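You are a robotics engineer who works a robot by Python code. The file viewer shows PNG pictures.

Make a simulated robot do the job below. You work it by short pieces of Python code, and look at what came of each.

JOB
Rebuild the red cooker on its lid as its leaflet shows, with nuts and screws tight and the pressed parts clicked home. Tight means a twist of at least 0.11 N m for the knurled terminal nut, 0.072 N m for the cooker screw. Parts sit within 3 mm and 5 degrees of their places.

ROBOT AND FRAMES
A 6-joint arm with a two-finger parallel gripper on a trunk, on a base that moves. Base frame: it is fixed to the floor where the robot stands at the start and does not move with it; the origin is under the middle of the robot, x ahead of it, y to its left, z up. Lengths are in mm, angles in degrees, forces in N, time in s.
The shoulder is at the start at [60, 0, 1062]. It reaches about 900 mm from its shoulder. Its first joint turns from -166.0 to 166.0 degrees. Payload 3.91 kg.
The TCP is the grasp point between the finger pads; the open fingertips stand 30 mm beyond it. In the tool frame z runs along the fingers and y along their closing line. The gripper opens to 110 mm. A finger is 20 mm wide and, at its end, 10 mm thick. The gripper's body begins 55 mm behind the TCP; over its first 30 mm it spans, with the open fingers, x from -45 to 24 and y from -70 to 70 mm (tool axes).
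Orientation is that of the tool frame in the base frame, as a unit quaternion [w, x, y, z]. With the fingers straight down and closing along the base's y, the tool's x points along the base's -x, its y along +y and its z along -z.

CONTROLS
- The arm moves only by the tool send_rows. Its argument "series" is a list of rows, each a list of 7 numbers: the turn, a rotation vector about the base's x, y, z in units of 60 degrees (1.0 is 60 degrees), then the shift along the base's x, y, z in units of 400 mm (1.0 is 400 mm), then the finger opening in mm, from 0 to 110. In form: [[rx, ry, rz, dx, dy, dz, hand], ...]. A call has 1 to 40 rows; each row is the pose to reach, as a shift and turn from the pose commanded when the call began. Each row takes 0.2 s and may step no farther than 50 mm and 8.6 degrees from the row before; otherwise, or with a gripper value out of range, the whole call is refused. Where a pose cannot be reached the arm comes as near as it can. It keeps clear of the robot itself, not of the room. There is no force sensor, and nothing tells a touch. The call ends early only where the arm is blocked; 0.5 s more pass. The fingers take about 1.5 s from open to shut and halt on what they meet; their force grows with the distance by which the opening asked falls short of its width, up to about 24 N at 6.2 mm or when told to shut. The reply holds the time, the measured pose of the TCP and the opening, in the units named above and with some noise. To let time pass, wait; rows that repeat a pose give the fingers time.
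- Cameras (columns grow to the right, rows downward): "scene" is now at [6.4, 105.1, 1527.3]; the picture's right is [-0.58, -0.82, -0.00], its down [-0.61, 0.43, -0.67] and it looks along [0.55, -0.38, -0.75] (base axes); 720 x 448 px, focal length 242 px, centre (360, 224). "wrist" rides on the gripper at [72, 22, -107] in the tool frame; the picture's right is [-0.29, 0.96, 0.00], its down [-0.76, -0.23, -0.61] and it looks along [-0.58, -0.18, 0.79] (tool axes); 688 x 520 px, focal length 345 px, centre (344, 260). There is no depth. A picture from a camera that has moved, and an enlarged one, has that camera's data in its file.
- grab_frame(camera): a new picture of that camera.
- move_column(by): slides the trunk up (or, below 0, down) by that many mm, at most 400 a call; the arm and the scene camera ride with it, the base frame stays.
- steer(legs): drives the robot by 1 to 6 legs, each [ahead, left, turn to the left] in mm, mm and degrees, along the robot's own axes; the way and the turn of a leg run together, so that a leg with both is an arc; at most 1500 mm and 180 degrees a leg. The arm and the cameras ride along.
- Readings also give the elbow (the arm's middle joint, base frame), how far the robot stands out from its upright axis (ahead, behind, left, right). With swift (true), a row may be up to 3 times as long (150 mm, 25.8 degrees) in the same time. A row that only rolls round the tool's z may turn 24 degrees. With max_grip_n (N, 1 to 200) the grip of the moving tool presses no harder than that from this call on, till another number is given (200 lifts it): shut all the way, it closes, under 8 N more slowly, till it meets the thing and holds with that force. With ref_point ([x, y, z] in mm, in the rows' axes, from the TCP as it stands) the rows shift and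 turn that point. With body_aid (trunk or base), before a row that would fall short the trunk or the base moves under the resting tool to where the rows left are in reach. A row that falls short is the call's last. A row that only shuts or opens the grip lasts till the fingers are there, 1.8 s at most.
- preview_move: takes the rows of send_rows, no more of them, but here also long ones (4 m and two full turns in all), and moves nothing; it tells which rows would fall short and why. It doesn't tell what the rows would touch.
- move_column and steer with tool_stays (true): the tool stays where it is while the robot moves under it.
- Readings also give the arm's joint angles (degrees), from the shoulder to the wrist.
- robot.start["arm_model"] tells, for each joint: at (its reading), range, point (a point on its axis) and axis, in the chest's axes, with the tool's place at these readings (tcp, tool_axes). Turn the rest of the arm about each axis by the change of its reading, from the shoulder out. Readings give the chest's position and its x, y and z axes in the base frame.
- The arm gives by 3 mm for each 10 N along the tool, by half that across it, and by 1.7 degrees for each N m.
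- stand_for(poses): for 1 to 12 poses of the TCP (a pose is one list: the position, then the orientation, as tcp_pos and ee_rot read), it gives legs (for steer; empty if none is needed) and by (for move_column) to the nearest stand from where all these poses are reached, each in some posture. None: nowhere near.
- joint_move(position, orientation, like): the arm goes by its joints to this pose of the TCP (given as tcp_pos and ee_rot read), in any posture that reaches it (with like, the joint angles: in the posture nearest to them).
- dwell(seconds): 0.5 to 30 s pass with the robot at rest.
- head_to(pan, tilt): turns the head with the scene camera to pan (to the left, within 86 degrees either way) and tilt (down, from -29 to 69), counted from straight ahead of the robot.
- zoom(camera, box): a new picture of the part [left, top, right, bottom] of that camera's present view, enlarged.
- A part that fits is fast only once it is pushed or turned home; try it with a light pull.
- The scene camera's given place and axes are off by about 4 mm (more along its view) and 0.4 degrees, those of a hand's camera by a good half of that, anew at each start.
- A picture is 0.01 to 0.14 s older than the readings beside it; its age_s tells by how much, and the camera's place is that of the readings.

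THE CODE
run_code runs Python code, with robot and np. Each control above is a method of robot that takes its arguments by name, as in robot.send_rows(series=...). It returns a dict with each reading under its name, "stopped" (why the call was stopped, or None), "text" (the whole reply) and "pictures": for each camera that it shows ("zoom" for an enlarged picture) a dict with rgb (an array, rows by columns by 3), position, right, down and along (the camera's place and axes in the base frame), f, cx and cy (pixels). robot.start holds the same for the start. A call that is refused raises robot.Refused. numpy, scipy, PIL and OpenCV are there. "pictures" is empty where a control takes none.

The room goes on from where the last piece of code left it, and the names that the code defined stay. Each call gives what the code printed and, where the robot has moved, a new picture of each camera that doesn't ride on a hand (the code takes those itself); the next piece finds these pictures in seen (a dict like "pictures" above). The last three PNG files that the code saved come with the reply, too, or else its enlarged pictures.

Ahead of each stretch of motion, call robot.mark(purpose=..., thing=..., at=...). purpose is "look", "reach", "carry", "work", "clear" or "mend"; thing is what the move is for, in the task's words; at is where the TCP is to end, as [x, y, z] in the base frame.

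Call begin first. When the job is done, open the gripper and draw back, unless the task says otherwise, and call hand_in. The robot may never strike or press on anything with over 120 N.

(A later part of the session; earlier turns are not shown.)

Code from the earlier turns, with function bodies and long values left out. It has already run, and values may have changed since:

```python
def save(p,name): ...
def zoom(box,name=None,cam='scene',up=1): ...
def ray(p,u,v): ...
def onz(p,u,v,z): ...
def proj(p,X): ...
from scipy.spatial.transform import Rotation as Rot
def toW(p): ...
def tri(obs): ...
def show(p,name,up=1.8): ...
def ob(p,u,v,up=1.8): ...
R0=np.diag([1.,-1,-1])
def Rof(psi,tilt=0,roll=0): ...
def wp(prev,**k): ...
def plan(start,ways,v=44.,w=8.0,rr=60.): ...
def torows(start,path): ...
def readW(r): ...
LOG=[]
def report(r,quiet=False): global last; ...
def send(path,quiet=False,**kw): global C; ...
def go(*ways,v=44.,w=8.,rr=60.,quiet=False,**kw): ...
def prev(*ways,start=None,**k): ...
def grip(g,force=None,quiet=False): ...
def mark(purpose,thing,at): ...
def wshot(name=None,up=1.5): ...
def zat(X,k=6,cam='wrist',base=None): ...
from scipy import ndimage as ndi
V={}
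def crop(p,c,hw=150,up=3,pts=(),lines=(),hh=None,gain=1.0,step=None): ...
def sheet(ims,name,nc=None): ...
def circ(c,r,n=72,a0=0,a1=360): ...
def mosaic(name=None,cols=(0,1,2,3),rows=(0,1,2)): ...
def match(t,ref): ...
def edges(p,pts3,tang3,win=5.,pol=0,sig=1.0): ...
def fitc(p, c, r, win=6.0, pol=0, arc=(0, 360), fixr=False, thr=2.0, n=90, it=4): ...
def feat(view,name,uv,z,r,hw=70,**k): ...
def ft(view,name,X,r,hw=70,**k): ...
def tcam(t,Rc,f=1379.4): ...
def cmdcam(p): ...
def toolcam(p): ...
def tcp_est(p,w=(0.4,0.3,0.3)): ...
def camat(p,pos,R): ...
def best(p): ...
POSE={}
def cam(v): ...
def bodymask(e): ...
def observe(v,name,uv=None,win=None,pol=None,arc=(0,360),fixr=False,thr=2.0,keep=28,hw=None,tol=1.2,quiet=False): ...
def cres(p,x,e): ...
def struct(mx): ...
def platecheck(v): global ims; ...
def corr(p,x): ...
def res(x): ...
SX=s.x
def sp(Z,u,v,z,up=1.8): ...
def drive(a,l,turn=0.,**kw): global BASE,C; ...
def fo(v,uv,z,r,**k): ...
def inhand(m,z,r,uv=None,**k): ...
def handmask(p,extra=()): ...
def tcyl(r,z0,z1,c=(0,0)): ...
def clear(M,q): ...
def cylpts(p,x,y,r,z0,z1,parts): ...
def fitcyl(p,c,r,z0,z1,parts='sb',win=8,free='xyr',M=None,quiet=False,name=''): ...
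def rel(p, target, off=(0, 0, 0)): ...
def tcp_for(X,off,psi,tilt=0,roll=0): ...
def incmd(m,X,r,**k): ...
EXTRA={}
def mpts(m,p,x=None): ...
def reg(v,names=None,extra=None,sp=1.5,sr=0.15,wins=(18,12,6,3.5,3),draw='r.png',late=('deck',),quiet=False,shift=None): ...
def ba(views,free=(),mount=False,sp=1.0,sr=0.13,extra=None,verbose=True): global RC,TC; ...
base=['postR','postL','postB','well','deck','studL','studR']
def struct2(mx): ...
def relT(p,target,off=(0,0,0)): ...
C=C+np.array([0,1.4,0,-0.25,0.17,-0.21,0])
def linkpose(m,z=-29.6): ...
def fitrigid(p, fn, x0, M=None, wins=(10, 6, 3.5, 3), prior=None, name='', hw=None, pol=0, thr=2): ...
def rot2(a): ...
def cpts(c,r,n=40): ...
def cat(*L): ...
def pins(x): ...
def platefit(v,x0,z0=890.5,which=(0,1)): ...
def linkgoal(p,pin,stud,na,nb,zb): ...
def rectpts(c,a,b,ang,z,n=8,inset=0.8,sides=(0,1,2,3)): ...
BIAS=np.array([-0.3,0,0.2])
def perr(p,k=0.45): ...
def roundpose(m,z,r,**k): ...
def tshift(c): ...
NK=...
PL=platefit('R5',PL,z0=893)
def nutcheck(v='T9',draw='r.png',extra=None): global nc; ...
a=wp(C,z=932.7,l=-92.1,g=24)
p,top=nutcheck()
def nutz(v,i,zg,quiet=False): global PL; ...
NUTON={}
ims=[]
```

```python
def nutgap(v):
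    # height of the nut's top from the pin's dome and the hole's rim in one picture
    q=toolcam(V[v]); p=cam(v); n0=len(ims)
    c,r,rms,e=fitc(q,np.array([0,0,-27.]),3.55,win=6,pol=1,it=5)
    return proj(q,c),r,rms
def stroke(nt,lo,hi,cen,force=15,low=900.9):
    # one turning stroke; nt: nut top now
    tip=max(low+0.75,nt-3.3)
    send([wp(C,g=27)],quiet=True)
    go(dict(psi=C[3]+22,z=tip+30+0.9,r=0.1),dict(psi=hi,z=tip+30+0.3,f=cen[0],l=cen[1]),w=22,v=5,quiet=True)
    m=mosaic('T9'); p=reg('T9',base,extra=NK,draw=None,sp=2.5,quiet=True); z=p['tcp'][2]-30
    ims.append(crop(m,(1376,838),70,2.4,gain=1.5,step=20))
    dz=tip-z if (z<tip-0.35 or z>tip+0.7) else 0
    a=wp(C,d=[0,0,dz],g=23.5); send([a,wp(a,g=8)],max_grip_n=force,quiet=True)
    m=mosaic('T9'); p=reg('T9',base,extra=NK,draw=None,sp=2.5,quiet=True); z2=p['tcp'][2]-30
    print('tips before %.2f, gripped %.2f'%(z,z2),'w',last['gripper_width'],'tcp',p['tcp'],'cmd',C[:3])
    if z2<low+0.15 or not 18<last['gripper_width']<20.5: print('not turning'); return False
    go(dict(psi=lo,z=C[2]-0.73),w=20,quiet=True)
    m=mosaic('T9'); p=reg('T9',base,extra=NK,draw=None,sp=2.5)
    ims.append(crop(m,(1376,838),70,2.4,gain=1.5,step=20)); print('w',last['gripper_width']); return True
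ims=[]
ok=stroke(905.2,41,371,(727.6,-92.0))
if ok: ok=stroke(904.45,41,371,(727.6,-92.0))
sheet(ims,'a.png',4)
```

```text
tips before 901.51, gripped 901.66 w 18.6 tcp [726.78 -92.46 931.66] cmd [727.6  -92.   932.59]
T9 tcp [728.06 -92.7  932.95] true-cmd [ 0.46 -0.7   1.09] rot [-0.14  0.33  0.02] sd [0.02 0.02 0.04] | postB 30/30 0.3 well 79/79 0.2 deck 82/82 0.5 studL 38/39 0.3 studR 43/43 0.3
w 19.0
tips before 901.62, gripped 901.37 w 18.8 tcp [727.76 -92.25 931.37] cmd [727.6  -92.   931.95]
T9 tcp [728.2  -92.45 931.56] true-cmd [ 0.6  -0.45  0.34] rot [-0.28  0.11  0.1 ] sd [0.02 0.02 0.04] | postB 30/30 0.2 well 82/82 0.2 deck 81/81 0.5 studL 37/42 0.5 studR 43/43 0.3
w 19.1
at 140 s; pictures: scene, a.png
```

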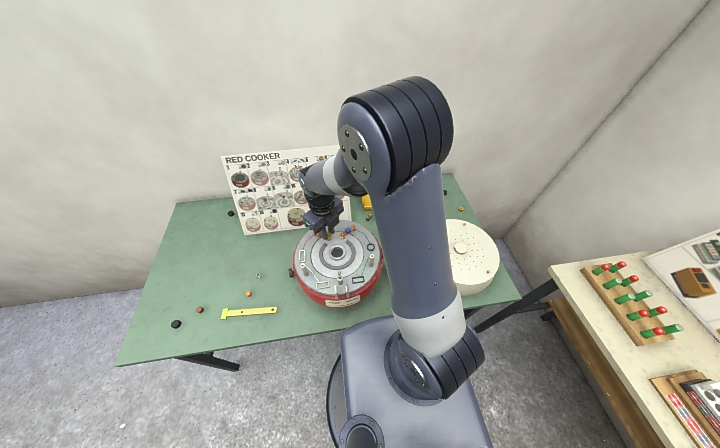

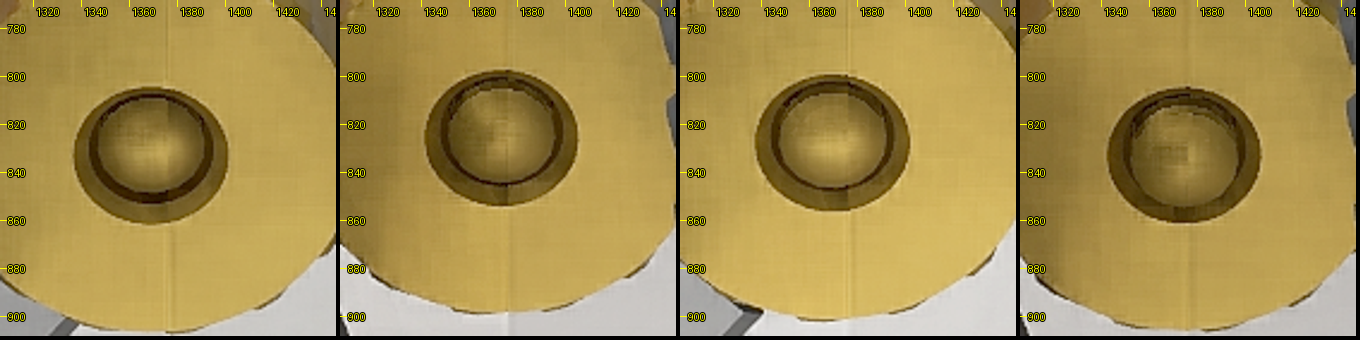

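```python
def nuth(v):
    # dome edge against the hole's rim -> nut top height
    p=cam(v); q=pins(PL)[NI]; M=handmask(V[v]); zg=NZ
    def fn(x): return cat(cpts([x[0],x[1],x[2]],9.55,60),cylpts(p,x[0],x[1],2.47,900,904.2,'t'),(circ([x[0],x[1],x[2]],3.59,16,*(np.degrees(np.arctan2(*(p['position'][:2]-q)[::-1]))+np.array([-110,110]))),np.stack([np.sin(np.radians(np.degrees(np.arctan2(*(p['position'][:2]-q)[::-1]))+np.linspace(-110,110,16))),-np.cos(np.radians(np.degrees(np.arctan2(*(p['position'][:2]-q)[::-1]))+np.linspace(-110,110,16))),np.zeros(16)],1)))
    c=fitc(p,[q[0],q[1],zg],9.55,win=10,fixr=True,pol=-1)[0]
    return fitrigid(p,fn,[c[0],c[1],zg],None,wins=(3,2.5,2),name='nut',hw=110)
NI=0;NZ=903.75
ims=[]; nuth('T9')
ok=stroke(903.75,41,371,(727.7,-92.0),low=900.55)
NZ=903.0; nuth('T9')
sheet(ims,'a.png',2)
```

```text
nut [728.14 -92.58 903.99] inl 77/77 med 0.27
tips before 903.04, gripped 900.81 w 18.8 tcp [728.08 -92.47 930.81] cmd [727.7  -92.   929.86]
T9 tcp [728.22 -92.4  929.88] true-cmd [ 0.52 -0.4   0.75] rot [-0.28 -0.02 -0.09] sd [0.02 0.02 0.04] | postB 30/30 0.3 well 81/81 0.2 deck 81/81 0.5 studL 37/42 0.3 studR 43/43 0.2
w 18.9
nut [728.19 -92.55 903.23] inl 80/80 med 0.25
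at 149 s; pictures: scene, a.png
```

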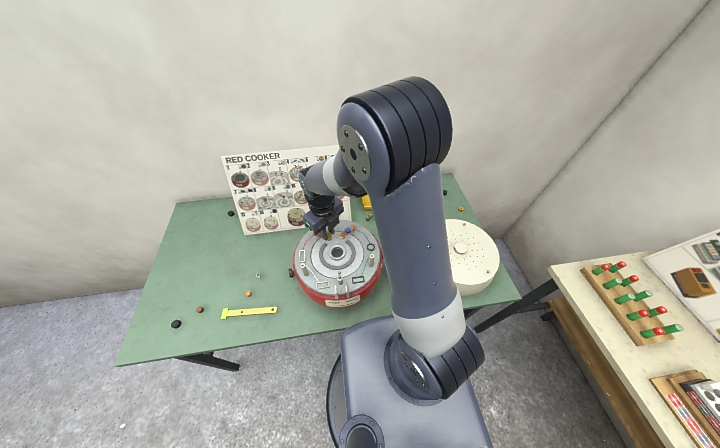

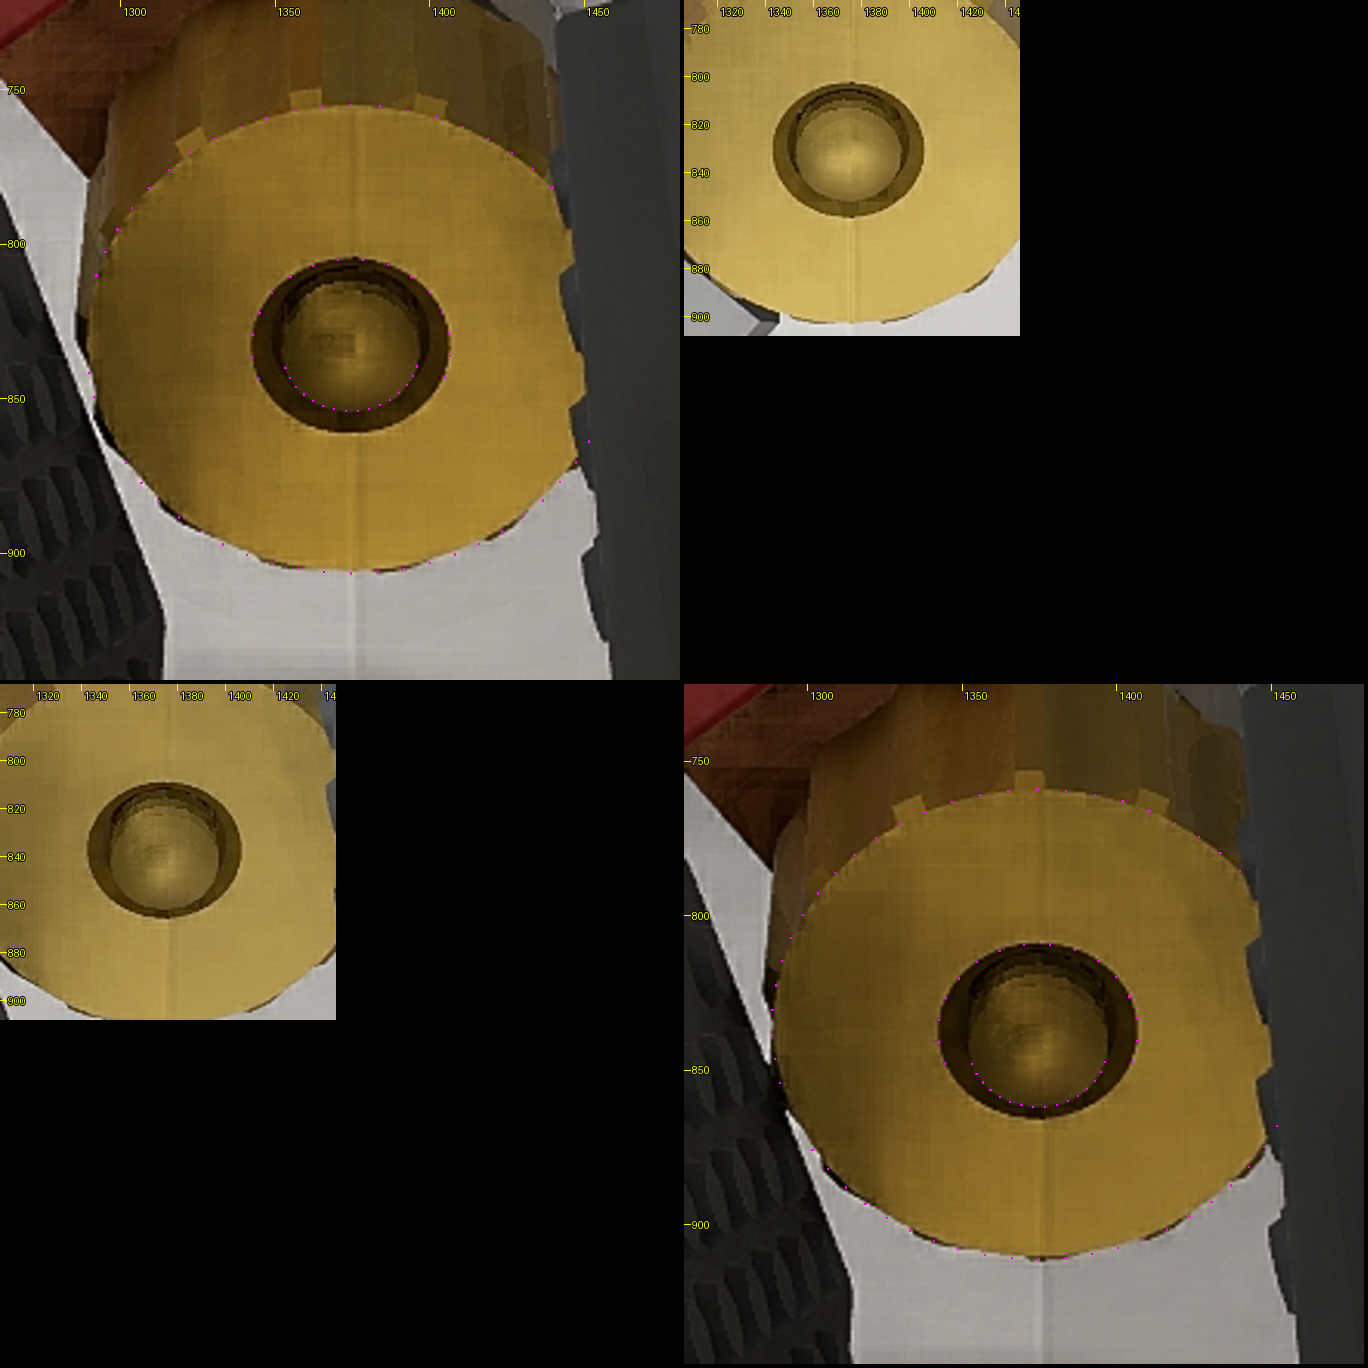

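```python
def stroke(tip,lo,hi,cen,force=15,low=900.6):
    send([wp(C,g=27,z=max(C[2],930.5))],quiet=True)
    go(dict(psi=C[3]+15,z=932.4,r=0.1),dict(psi=hi-40,z=932.2,r=0.1),dict(psi=hi,z=tip+30.1,f=cen[0],l=cen[1]),w=22,v=5,quiet=True)
    for k in range(3):
        m=mosaic('T9'); p=reg('T9',base,extra=NK,draw=None,sp=2.5,quiet=True); z=p['tcp'][2]-30; print('tips %.2f cmd %.2f'%(z,C[2]-30))
        if tip-0.35<z<tip+0.45 or k==2: break
        send([wp(C,d=[0,0,(tip-z)*0.7])],quiet=True)
    send([wp(C,g=8)],max_grip_n=force,quiet=True)
    m=mosaic('T9'); p=reg('T9',base,extra=NK,draw=None,sp=2.5,quiet=True); z2=p['tcp'][2]-30
    ims.append(crop(m,(1376,820),110,1.55,gain=1.5,step=50))
    print('gripped %.2f'%z2,'w',last['gripper_width'],'tcp',p['tcp'],'cmd',C[:3])
    if z2<low or not 18<last['gripper_width']<20.5: print('not turning'); return False
    go(dict(psi=lo,z=C[2]-0.8*(hi-lo)/360),w=20,quiet=True)
    m=mosaic('T9'); p=reg('T9',base,extra=NK,draw=None,sp=2.5)
    ims.append(crop(m,(1376,820),110,1.55,gain=1.5,step=50)); print('w',last['gripper_width']); return True
ims=[]
ok=stroke(901.2,41,371,(727.8,-92.1))
NZ=902.5; nuth('T9'); ims[-1]=ims[-1].resize((340,340))
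sheet(ims,'a.png',4)
```

```text
tips 901.98 cmd 901.30
tips 901.92 cmd 900.75
tips 901.18 cmd 900.25
gripped 901.22 w 18.8 tcp [727.83 -93.26 931.22] cmd [727.8  -92.1  930.25]
T9 tcp [727.07 -92.15 932.27] true-cmd [-0.73 -0.05  2.75] rot [ 0.04  0.11 -0.02] sd [0.02 0.02 0.04] | postB 29/29 0.3 well 83/83 0.2 deck 82/82 0.5 studL 43/43 0.3 studR 43/44 0.3
w 8.3
nut [727.7  -93.38 902.33] inl 36/36 med 0.39
at 159 s; pictures: scene, a.png
```

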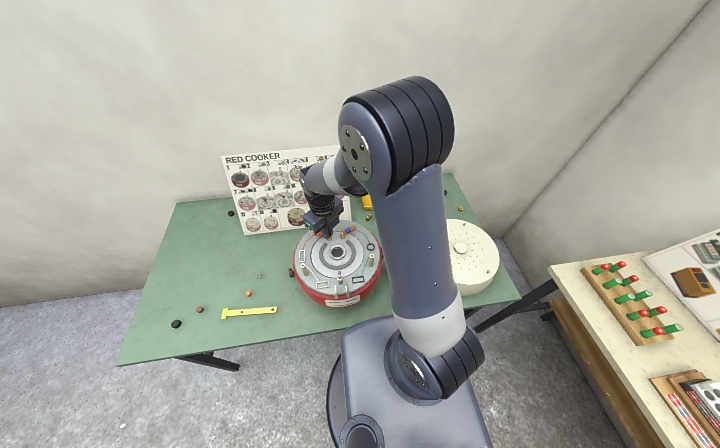

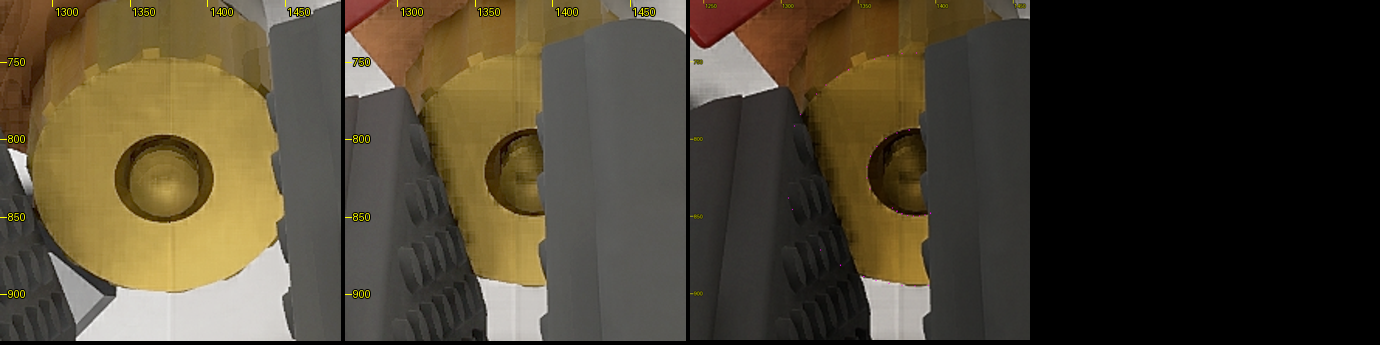

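```python
def facestroke(nt,lo,hi,cen,press=3.3,g=10.5):
    go(dict(z=nt+33,g=g+1,r=0.1,v=3),dict(psi=hi-20,f=cen[0],l=cen[1],g=g,r=0.1),dict(psi=hi,z=nt+32,r=0.1),dict(z=nt+30-press,v=3.5),w=22,v=5,quiet=True)
    m=mosaic('T9'); p=reg('T9',base,extra=NK,draw=None,sp=2.5,quiet=True); z=p['tcp'][2]-30; print('tips start %.2f'%z,p['tcp'],last['gripper_width'])
    ims.append(crop(m,(1376,800),110,1.55,gain=1.5,step=50))
    go(dict(psi=lo,z=C[2]-0.8*(hi-lo)/360),w=20,quiet=True)
    m=mosaic('T9'); p=reg('T9',base,extra=NK,draw=None,sp=2.5,quiet=True); z2=p['tcp'][2]-30; print('tips end %.2f'%z2,p['tcp'],last['gripper_width'])
    ims.append(crop(m,(1376,800),110,1.55,gain=1.5,step=50)); return z,z2
ims=[]
facestroke(902.3,41,371,(728.0,-92.5))
sheet(ims,'a.png',4)
```

```text
tips start 902.26 [728.38 -93.3  932.26] 11.3
tips end 902.25 [728.28 -92.53 932.25] 11.9
at 167 s; pictures: scene, a.png
```

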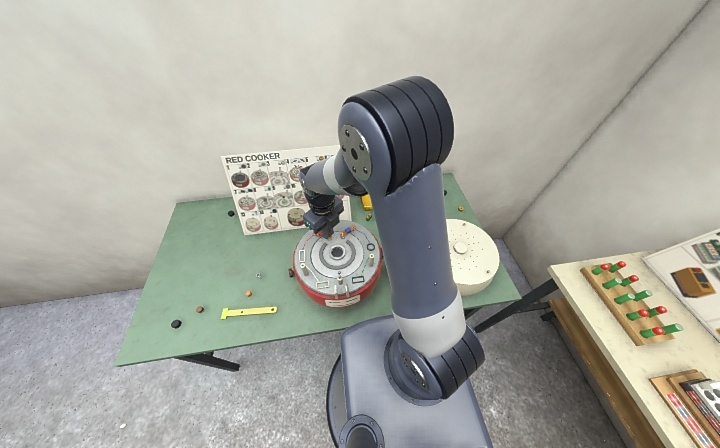

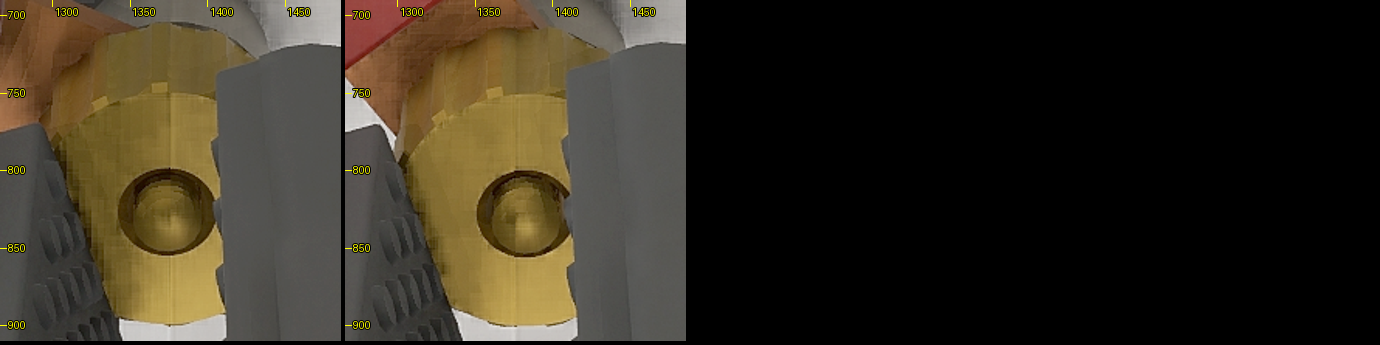

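```python
ims=[]; NZ=902.9; x=nuth('T9')
q=toolcam(V['R5'])
ims.append(crop(q,(1374,790),110,3.1,gain=1.4,lines=[(circ([0.4,0,-24.9],9.53,60),0),(circ([0.4,0,-34.9],10,60),1),(circ([0.4,0,-35.9],10,60),2)]))
p=cam('T9')
ims.append(crop(p,(1374,740),110,3.1,gain=1.4,lines=[(circ([x[0],x[1],x[2]],9.55,60),0),(circ([x[0],x[1],x[2]-10],10,60),1),(circ([x[0],x[1],891.6],10,60),2)]))
q=toolcam(V['T8']); p=cam('T8')
ims.append(crop(p,(1310,590),110,3.1,gain=1.2))
sheet(ims,'a.png',2)
Zs=corr(toW(zoom([300,205,372,260])),SX); crop(Zs,(300,224),280,2.4,hh=180).save('b.png')
```

```text
nut [727.95 -93.61 902.16] inl 53/55 med 0.25
at 167 s; pictures: a.png, b.png
```

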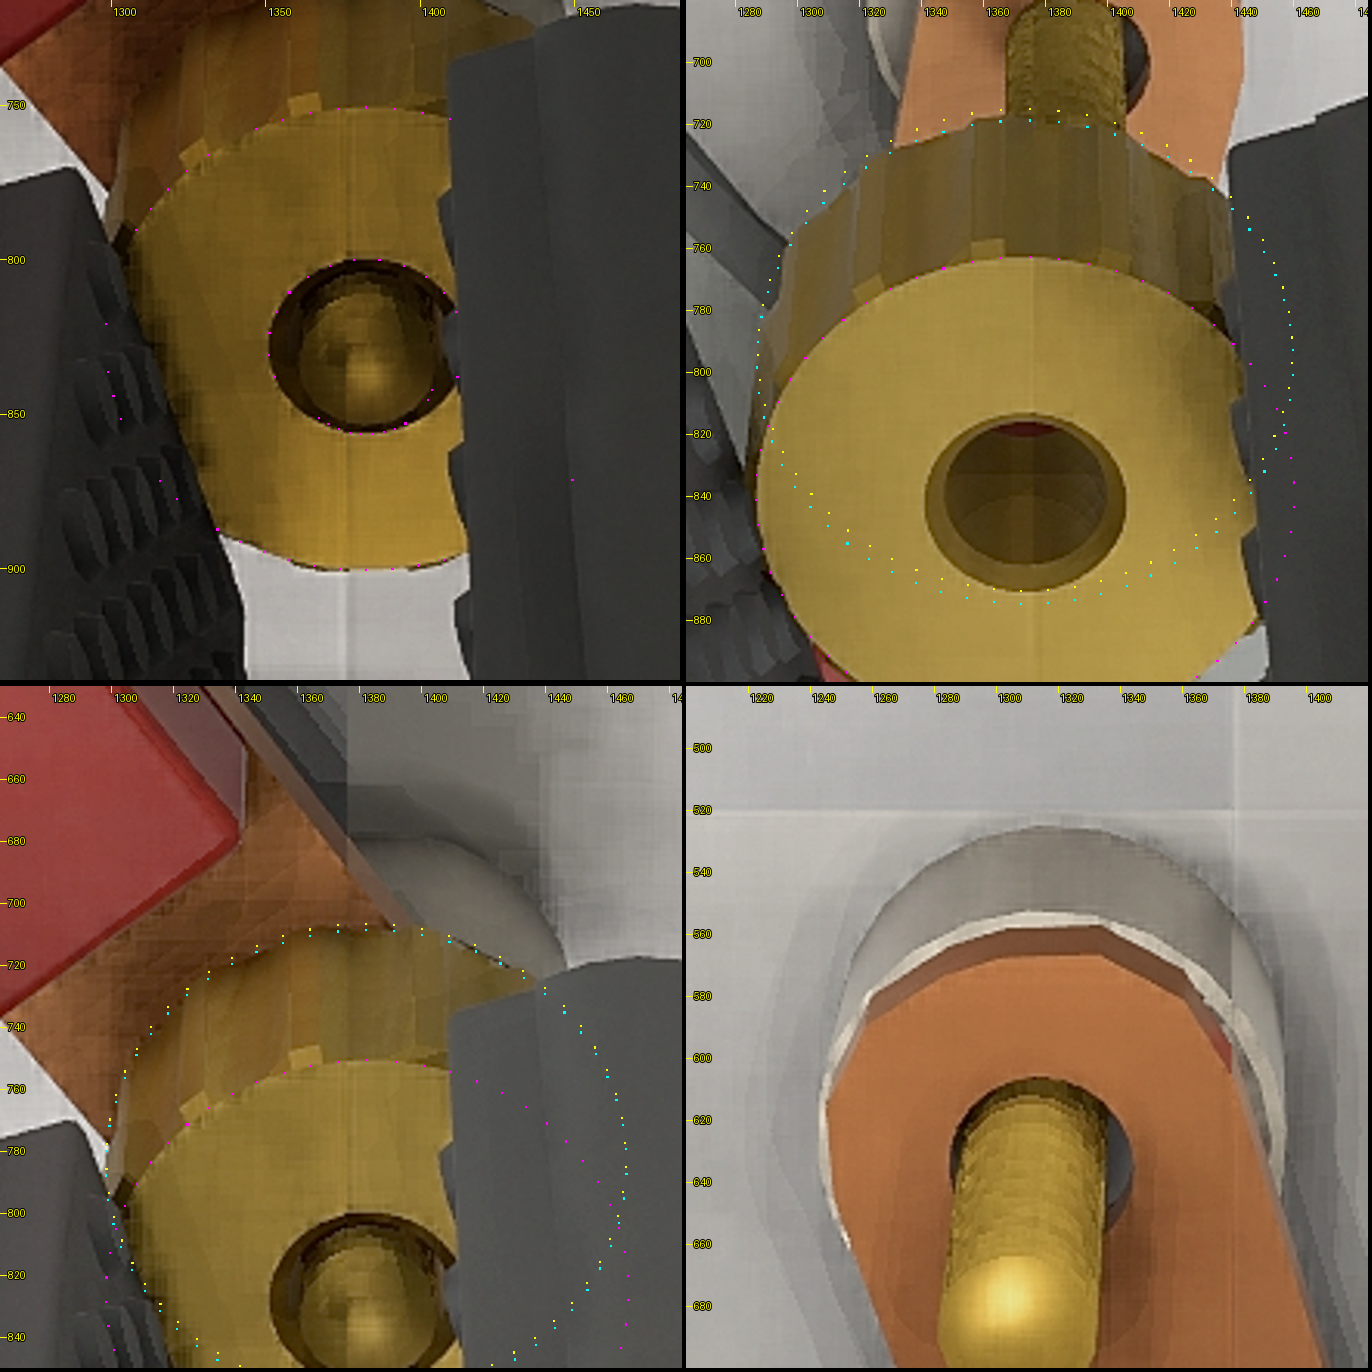

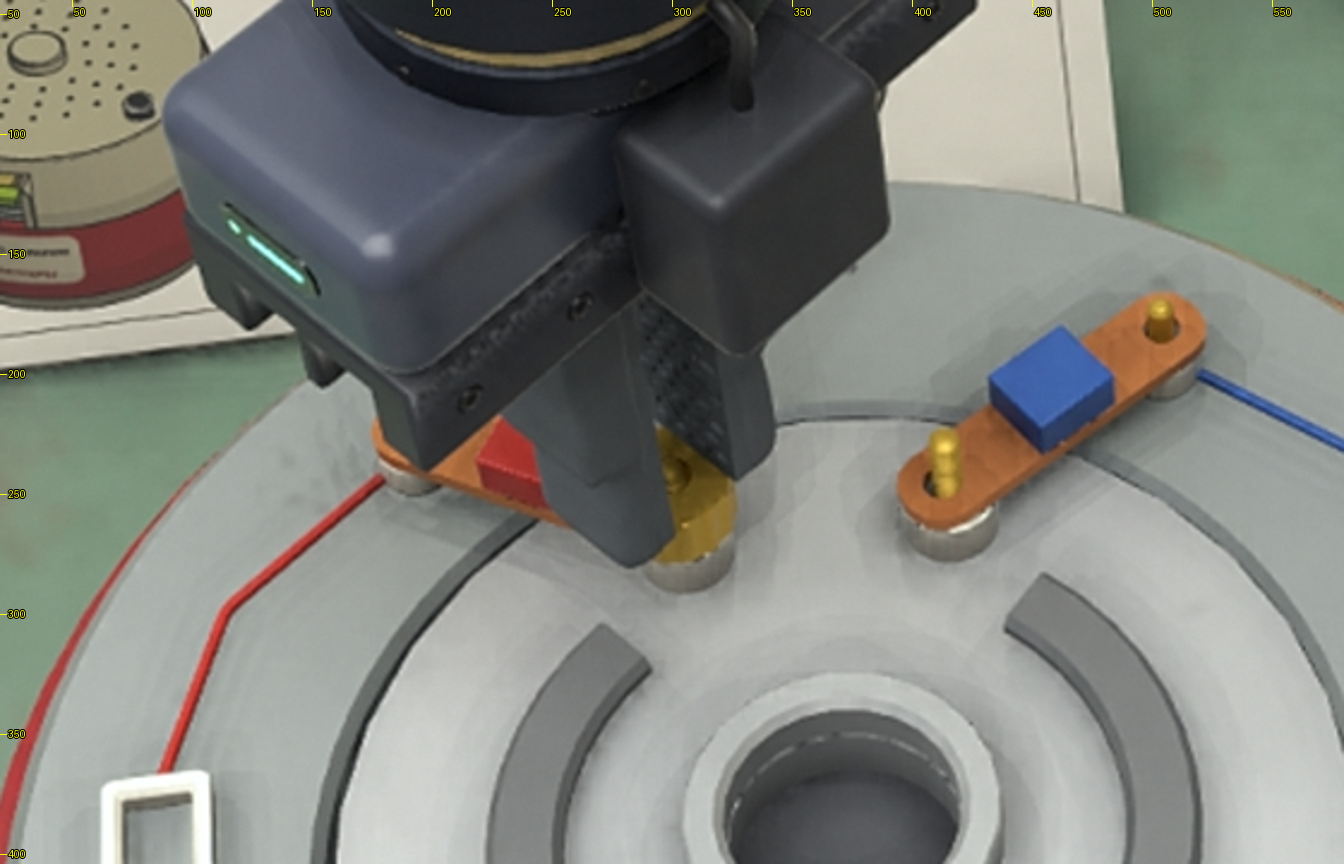

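```python
def knurl(v,c,z):
    # phase (deg, mod 30, table frame) of the bright rib tops round the nut's near side
    p=cam(v); a0=np.degrees(np.arctan2(*(p['position'][:2]-np.array(c[:2]))[::-1])); a=a0+np.linspace(-45,45,180,endpoint=False)
    X=np.stack([c[0]+9.8*np.cos(np.radians(a)),c[1]+9.8*np.sin(np.radians(a)),0*a+z-0.15],1); q=proj(p,X)
    g=ndi.map_coordinates(p['rgb'].astype(float).sum(2),[q[:,1]-.5,q[:,0]-.5],order=1); g=g-np.polyval(np.polyfit(a,g,2),a)
    s=(g*np.exp(1j*np.radians(a*12))).sum(); return np.degrees(np.angle(s))/12%30,abs(s)/180
def nutlook(tag,z=902.25):
    m=mosaic('T9'); p=reg('T9',base,extra=NK,draw=None,sp=2.5,quiet=True); q=pins(PL)[NI]
    c=fitc(p,[q[0],q[1],z],9.55,win=14,fixr=True,pol=-1,it=6)[0]; e=np.degrees(Rot.from_matrix(p['R']@Rof(*C[3:6]).T).as_rotvec())
    ph,amp=knurl('T9',c,z); print(tag,'psi %.1f'%C[3],'tcp',p['tcp'],'nut',c[:2],'rot',e,'read',LOG[-1][2][2].round(2),'knurl %.1f (%.1f)'%(ph,amp),'w',last['gripper_width'])
    ims.append(crop(p,c,110,1.55,gain=1.5,step=50,lines=[circ(c,9.55,24)])); return p,c,ph
ims=[]
go(dict(z=934.5,g=16,r=0.1,v=4),dict(psi=86,g=28,f=727.8,l=-92.8,r=0.1),dict(z=925.5,v=5),w=15,v=5,quiet=True)
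nutlook('open')
send([wp(C,g=8)],max_grip_n=18,quiet=True); nutlook('shut')
go(dict(psi=66),w=6,quiet=True); nutlook('turn1')
sheet(ims,'a.png',4)
```

```text
open psi 86.0 tcp [728.32 -92.55 925.87] nut [728.27 -93.92] rot [-0.14  0.15  0.09] read 0.08 knurl 3.3 (11.0) w 27.9
shut psi 86.0 tcp [728.2  -92.46 926.37] nut [727.88 -93.69] rot [-0.19  0.18  0.07] read 0.08 knurl 3.2 (10.9) w 19.2
turn1 psi 66.0 tcp [727.96 -93.08 926.01] nut [727.67 -93.51] rot [-0.31  0.    0.42] read 0.37 knurl 3.7 (15.3) w 19.0
at 172 s; pictures: scene, a.png
```

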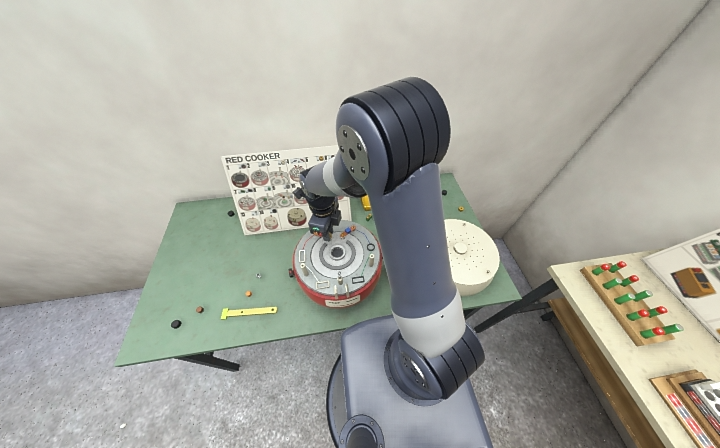

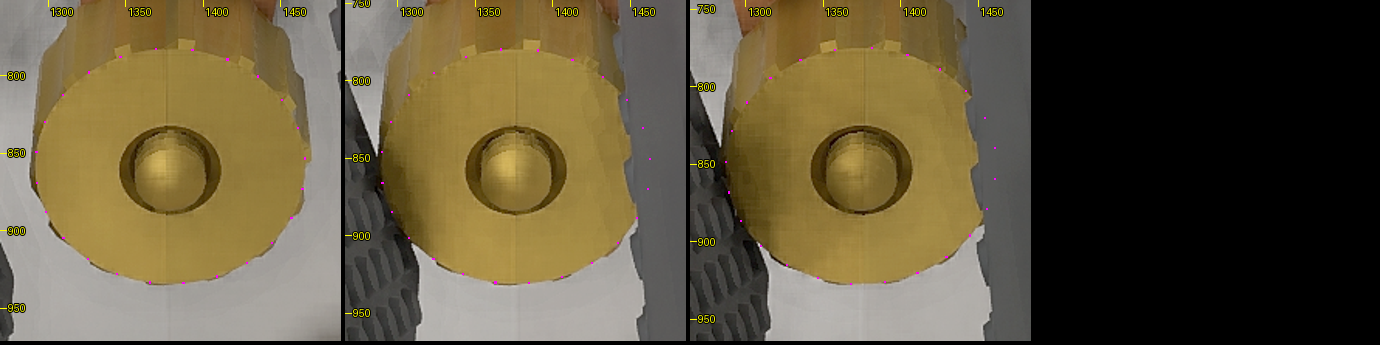

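```python
def knurl(v,c,z,N=14):
    p=cam(v); a0=np.degrees(np.arctan2(*(p['position'][:2]-np.array(c[:2]))[::-1])); per=360/N; a=a0+np.linspace(-1.5*per,1.5*per,180,endpoint=False)
    X=np.stack([c[0]+9.8*np.cos(np.radians(a)),c[1]+9.8*np.sin(np.radians(a)),0*a+z-0.15],1); q=proj(p,X)
    g=ndi.map_coordinates(p['rgb'].astype(float).sum(2),[q[:,1]-.5,q[:,0]-.5],order=1); g=g-np.polyval(np.polyfit(a,g,2),a)
    s=(g*np.exp(1j*np.radians(a*N))).sum(); return np.degrees(np.angle(s))/N%per,abs(s)/180
p=cam('T9'); c=fitc(p,[727.7,-93.5,902.25],9.55,win=5,fixr=True,pol=-1)[0]
print([(N,np.round(knurl('T9',c,902.25,N),1)) for N in(12,13,14,15,16)])
ims=[]
go(dict(psi=50),w=5,quiet=True,max_grip_n=200); nutlook('turn2')
grip(28,quiet=True); nutlook('open')
sheet(ims,'a.png',4)
```

```text
[(12, array([ 3.7, 15.3])), (13, array([ 7.9, 18.7])), (14, array([11.2, 20.7])), (15, array([14. , 20.7])), (16, array([16.3, 19.3]))]
turn2 psi 50.0 tcp [727.58 -93.51 925.88] nut [727.44 -93.37] rot [-0.18  0.17  0.69] read 0.65 knurl 8.2 (19.4) w 19.0
open psi 50.0 tcp [728.1  -93.79 925.2 ] nut [727.44 -93.37] rot [-0.24  0.22  0.09] read 0.07 knurl 7.9 (18.4) w 28.0
at 174 s; pictures: scene, a.png
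```

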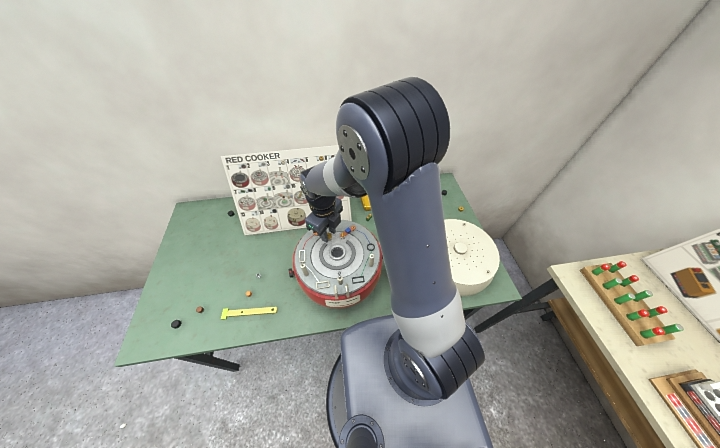

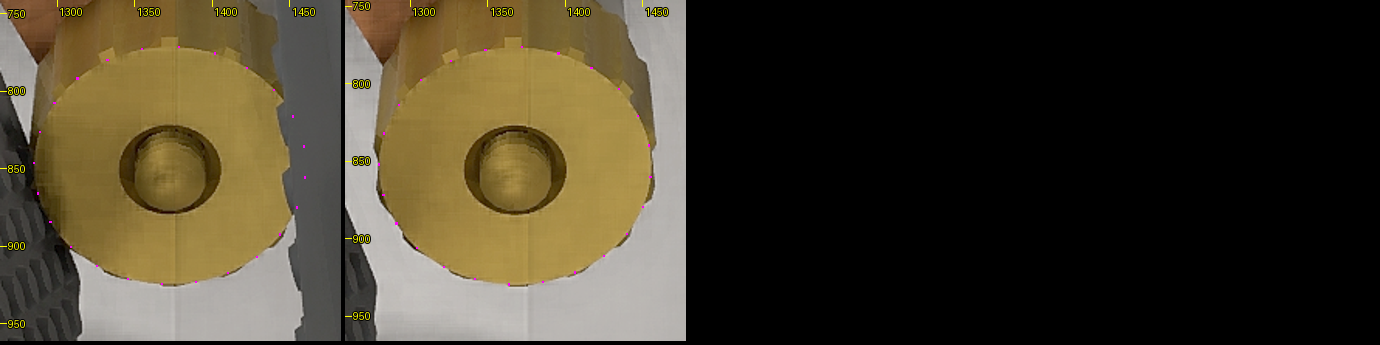

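```python
NUTON={0:902.25}
ims=[]
o=[fo('N',(318,938),751.3,9.55,pol=-1,win=10),fo('M',(90,1232),751.3,9.55,pol=-1,win=10)]; print(tri(o))
c=onz(*o[0],751.3)
mark('reach','second knurled terminal nut',[c[0],c[1],777])
ways=[dict(z=975,v=25,r=25),dict(f=810,l=-330,z=1015,psi=120,r=100),dict(f=c[0]-3,l=c[1]+5,z=910,psi=186,g=34,r=50),dict(f=c[0],l=c[1],z=815,psi=190,v=25)]
prev(*ways,dict(z=776))
go(*ways)
m=mosaic('W4',cols=(1,2),rows=(0,1)); p=cam('W4')
o=fo('W4',proj(p,c),751.3,9.55,pol=-1,win=25,it=6); print(p['tcp']-C[:3])
sheet(ims,'a.png',4)
```

```text
N [ 887.57 -644.78  751.3 ] r 9.51 rms 0.03
M [ 887.82 -645.91  751.3 ] r 9.53 rms 0.06
(array([ 886.48, -642.9 ,  753.27]), array([0.17, 0.17]))
24 rows: every row is in reach
t 179.4 cmd [ 887.55 -644.79  815.    190.      0.      0.     34.  ] | err [ 1.69  0.02 -0.3 ] rot [ 0.33  0.11 -0.25] | w 34.0 | j [34.7, 76.5, 0.0, 35.8, 0.3, 67.9, -44.2] | trunk 88.0 | stop None
W4 [ 888.47 -644.61  751.3 ] r 9.53 rms 0.02
[ 0.74 -0.16 -0.09]
at 179 s; pictures: scene, a.png
```

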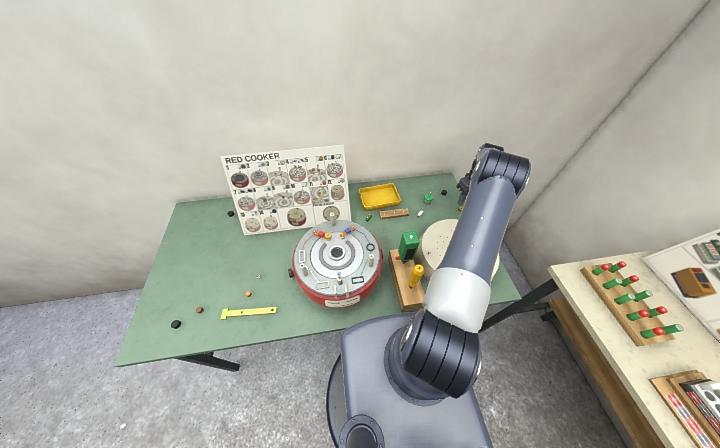

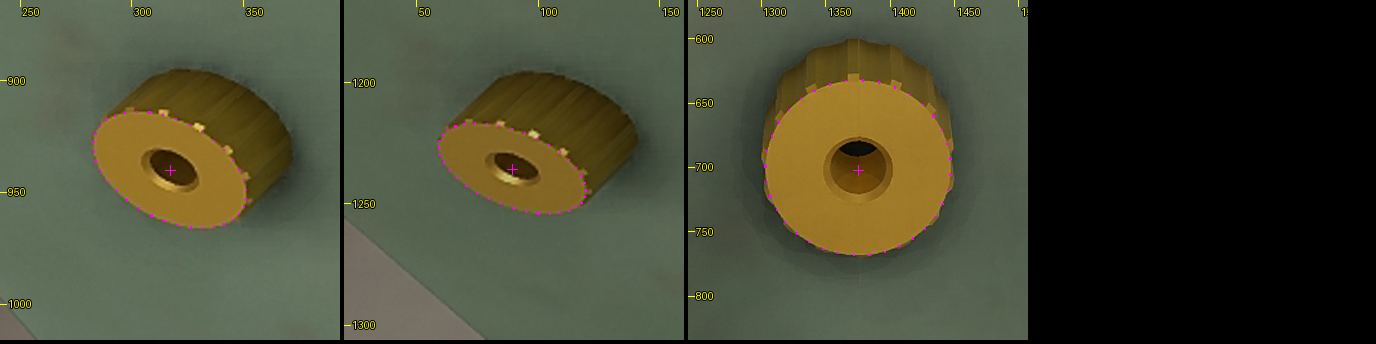

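```python
ims=[]
c=onz(*o,751.2); t=c+[0,0,25.6]-perr(p)
go(dict(p=t+[0,0,18],g=32,r=10),dict(p=t,v=10,g=31),v=18)
m=mosaic('P',cols=(1,2),rows=(1,))
c2=roundpose(m,-25.5,9.55,win=25,pol=-1,it=6)
dz=c2[2]+25.6
a=wp(C,d=tshift([c2[0]*0.7,c2[1]*0.6,0])+[0,0,dz*0.7],g=27); send([a,wp(a,g=8)])
m=mosaic('Q',cols=(1,2),rows=(1,))
nc=roundpose(m,-25.5,9.55,win=12,pol=-1,it=6)
if 17<last['gripper_width']<21 and nc[2]>-27.5:
    pR=np.array([727.0,-137.2])
    mark('carry','second knurled terminal nut',[pR[0],pR[1],930])
    t=tcp_for([pR[0],pR[1],920],R0@nc+[0,0,10],368)-BIAS
    go(dict(z=880,v=28,r=40,psi=198),dict(f=820,l=-400,z=1020,psi=275,r=100),dict(f=t[0],l=t[1],z=1000,psi=360,r=25),dict(z=t[2],psi=368,v=20))
    m=mosaic('R6'); p=reg('R6',base,extra=NK)
    nc=roundpose(m,-25.5,9.55,win=6,pol=-1,it=6)
    ims.append(crop(m,(1376,720),hw=170,up=1))
sheet(ims,'a.png',4)
```

```text
t 180.7 cmd [ 888.36 -644.55  776.73  190.      0.      0.     31.  ] | err [-1.62 -0.15 -1.43] rot [ 0.04 -0.11  0.09] | w 31.6 | j [34.8, 80.5, 0.0, 34.7, 0.1, 64.7, -44.6] | trunk 88.0 | stop None
tool(x,-y,-z) [ -2.41  -0.42 -25.5 ] r 9.67 rms 0.37
   by size [ -1.52  -0.68 -23.89]
t 181.4 cmd [ 889.34 -643.96  777.92  190.      0.      0.      8.  ] | err [ 0.44 -0.98 -0.82] rot [ 0.04 -0.11  0.09] | w 18.9 | j [34.6, 80.5, 0.0, 34.4, 0.1, 65.1, -44.4] | trunk 88.0 | stop None
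tool(x,-y,-z) [ -0.78   0.19 -25.5 ] r 9.57 rms 0.30
   by size [ -0.66   0.15 -25.27]
t 187.8 cmd [ 727.97 -137.26  955.07  368.      0.      0.      8.  ] | err [0.38 2.09 0.53] rot [-0.32  0.26 -0.11] | w 18.8 | j [-20.8, 30.0, 0.0, 98.5, -0.2, 51.8, -166.6] | trunk 88.0 | stop None
R6 tcp [ 728.07 -136.37  955.03] true-cmd [ 0.09  0.88 -0.04] rot [-0.23  0.27 -0.14] sd [0.03 0.03 0.05] | postB 30/30 0.2 well 84/84 0.2 deck 98/98 0.3 studL 41/42 0.3 studR 42/43 0.3
tool(x,-y,-z) [ -0.73   0.24 -25.5 ] r 9.55 rms 0.35
   by size [ -0.71   0.23 -25.46]
at 188 s; pictures: scene, r.png, a.png
```

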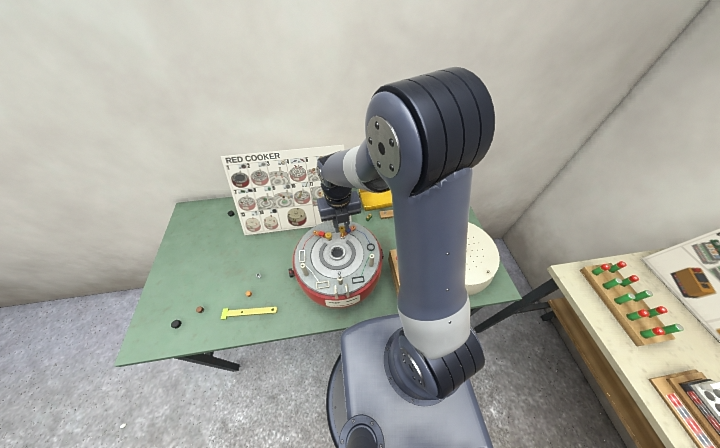

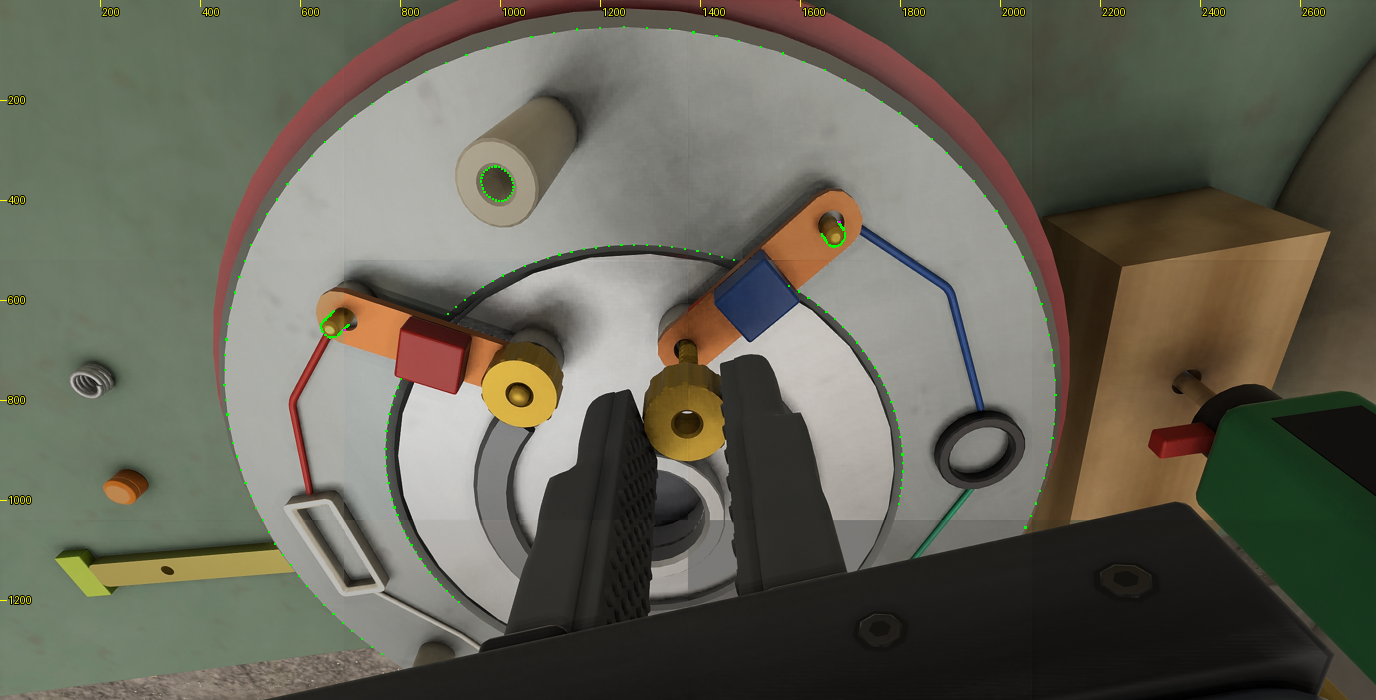

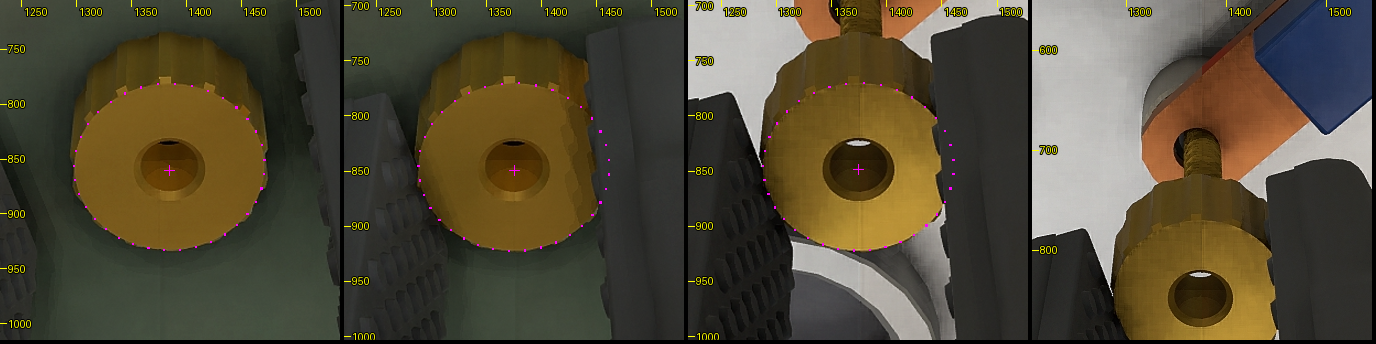

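```python
def platefit2(v,x0,free=(1,),nuts={0:902.25}):
    p=cam(v)
    def fn(x): return cat(cpts([x[0],x[1],889.4],19.92,60),*[cylpts(p,*pins(x)[i],2.47,893.5,904.2,'st') for i in free],*[cpts([*pins(x)[i],z],r,40) for i,z in nuts.items() for r in(9.55,)])
    x=fitrigid(p,fn,x0,handmask(V[v],EXTRA.get(v,())),prior=[1,1,1],name='plate',wins=(8,5,3,2.5)); print(pins(x)); return x
ims=[]
PL=platefit2('R6',[671.6,-114.8,-0.4]); pR=pins(PL)[1]
nb_=np.array([-0.5,-0.15,35.1])
t=np.r_[pR,909.2]-p['R']@nb_-perr(p)
go(dict(p=t),v=8)
m=mosaic('S6'); p=reg('S6',base,extra=NK)
d=relT(p,[pR[0],pR[1],906.6],nb_); print(d)
ims.append(crop(m,(1376,720),hw=170,up=2)); sheet(ims,'a.png',2)
```

```text
plate [ 671.69 -114.95    0.34] inl 52/64 med 0.27
[array([727.46, -92.68]), array([ 727.72, -136.58])]
t 188.9 cmd [ 728.52 -136.91  944.2   368.      0.      0.      8.  ] | err [0.15 0.45 1.1 ] rot [-0.32  0.26 -0.11] | w 18.8 | j [-20.6, 31.2, 0.0, 98.8, -0.2, 50.2, -166.7] | trunk 88.0 | stop None
S6 tcp [ 728.93 -137.18  944.85] true-cmd [ 0.41 -0.26  0.65] rot [-0.23  0.25 -0.15] sd [0.02 0.02 0.05] | postB 30/30 0.3 well 81/81 0.3 deck 94/94 0.5 studL 40/40 0.2 studR 42/43 0.2
[-0.54  0.66 -3.15]
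at 189 s; pictures: scene, r.png, a.png
```

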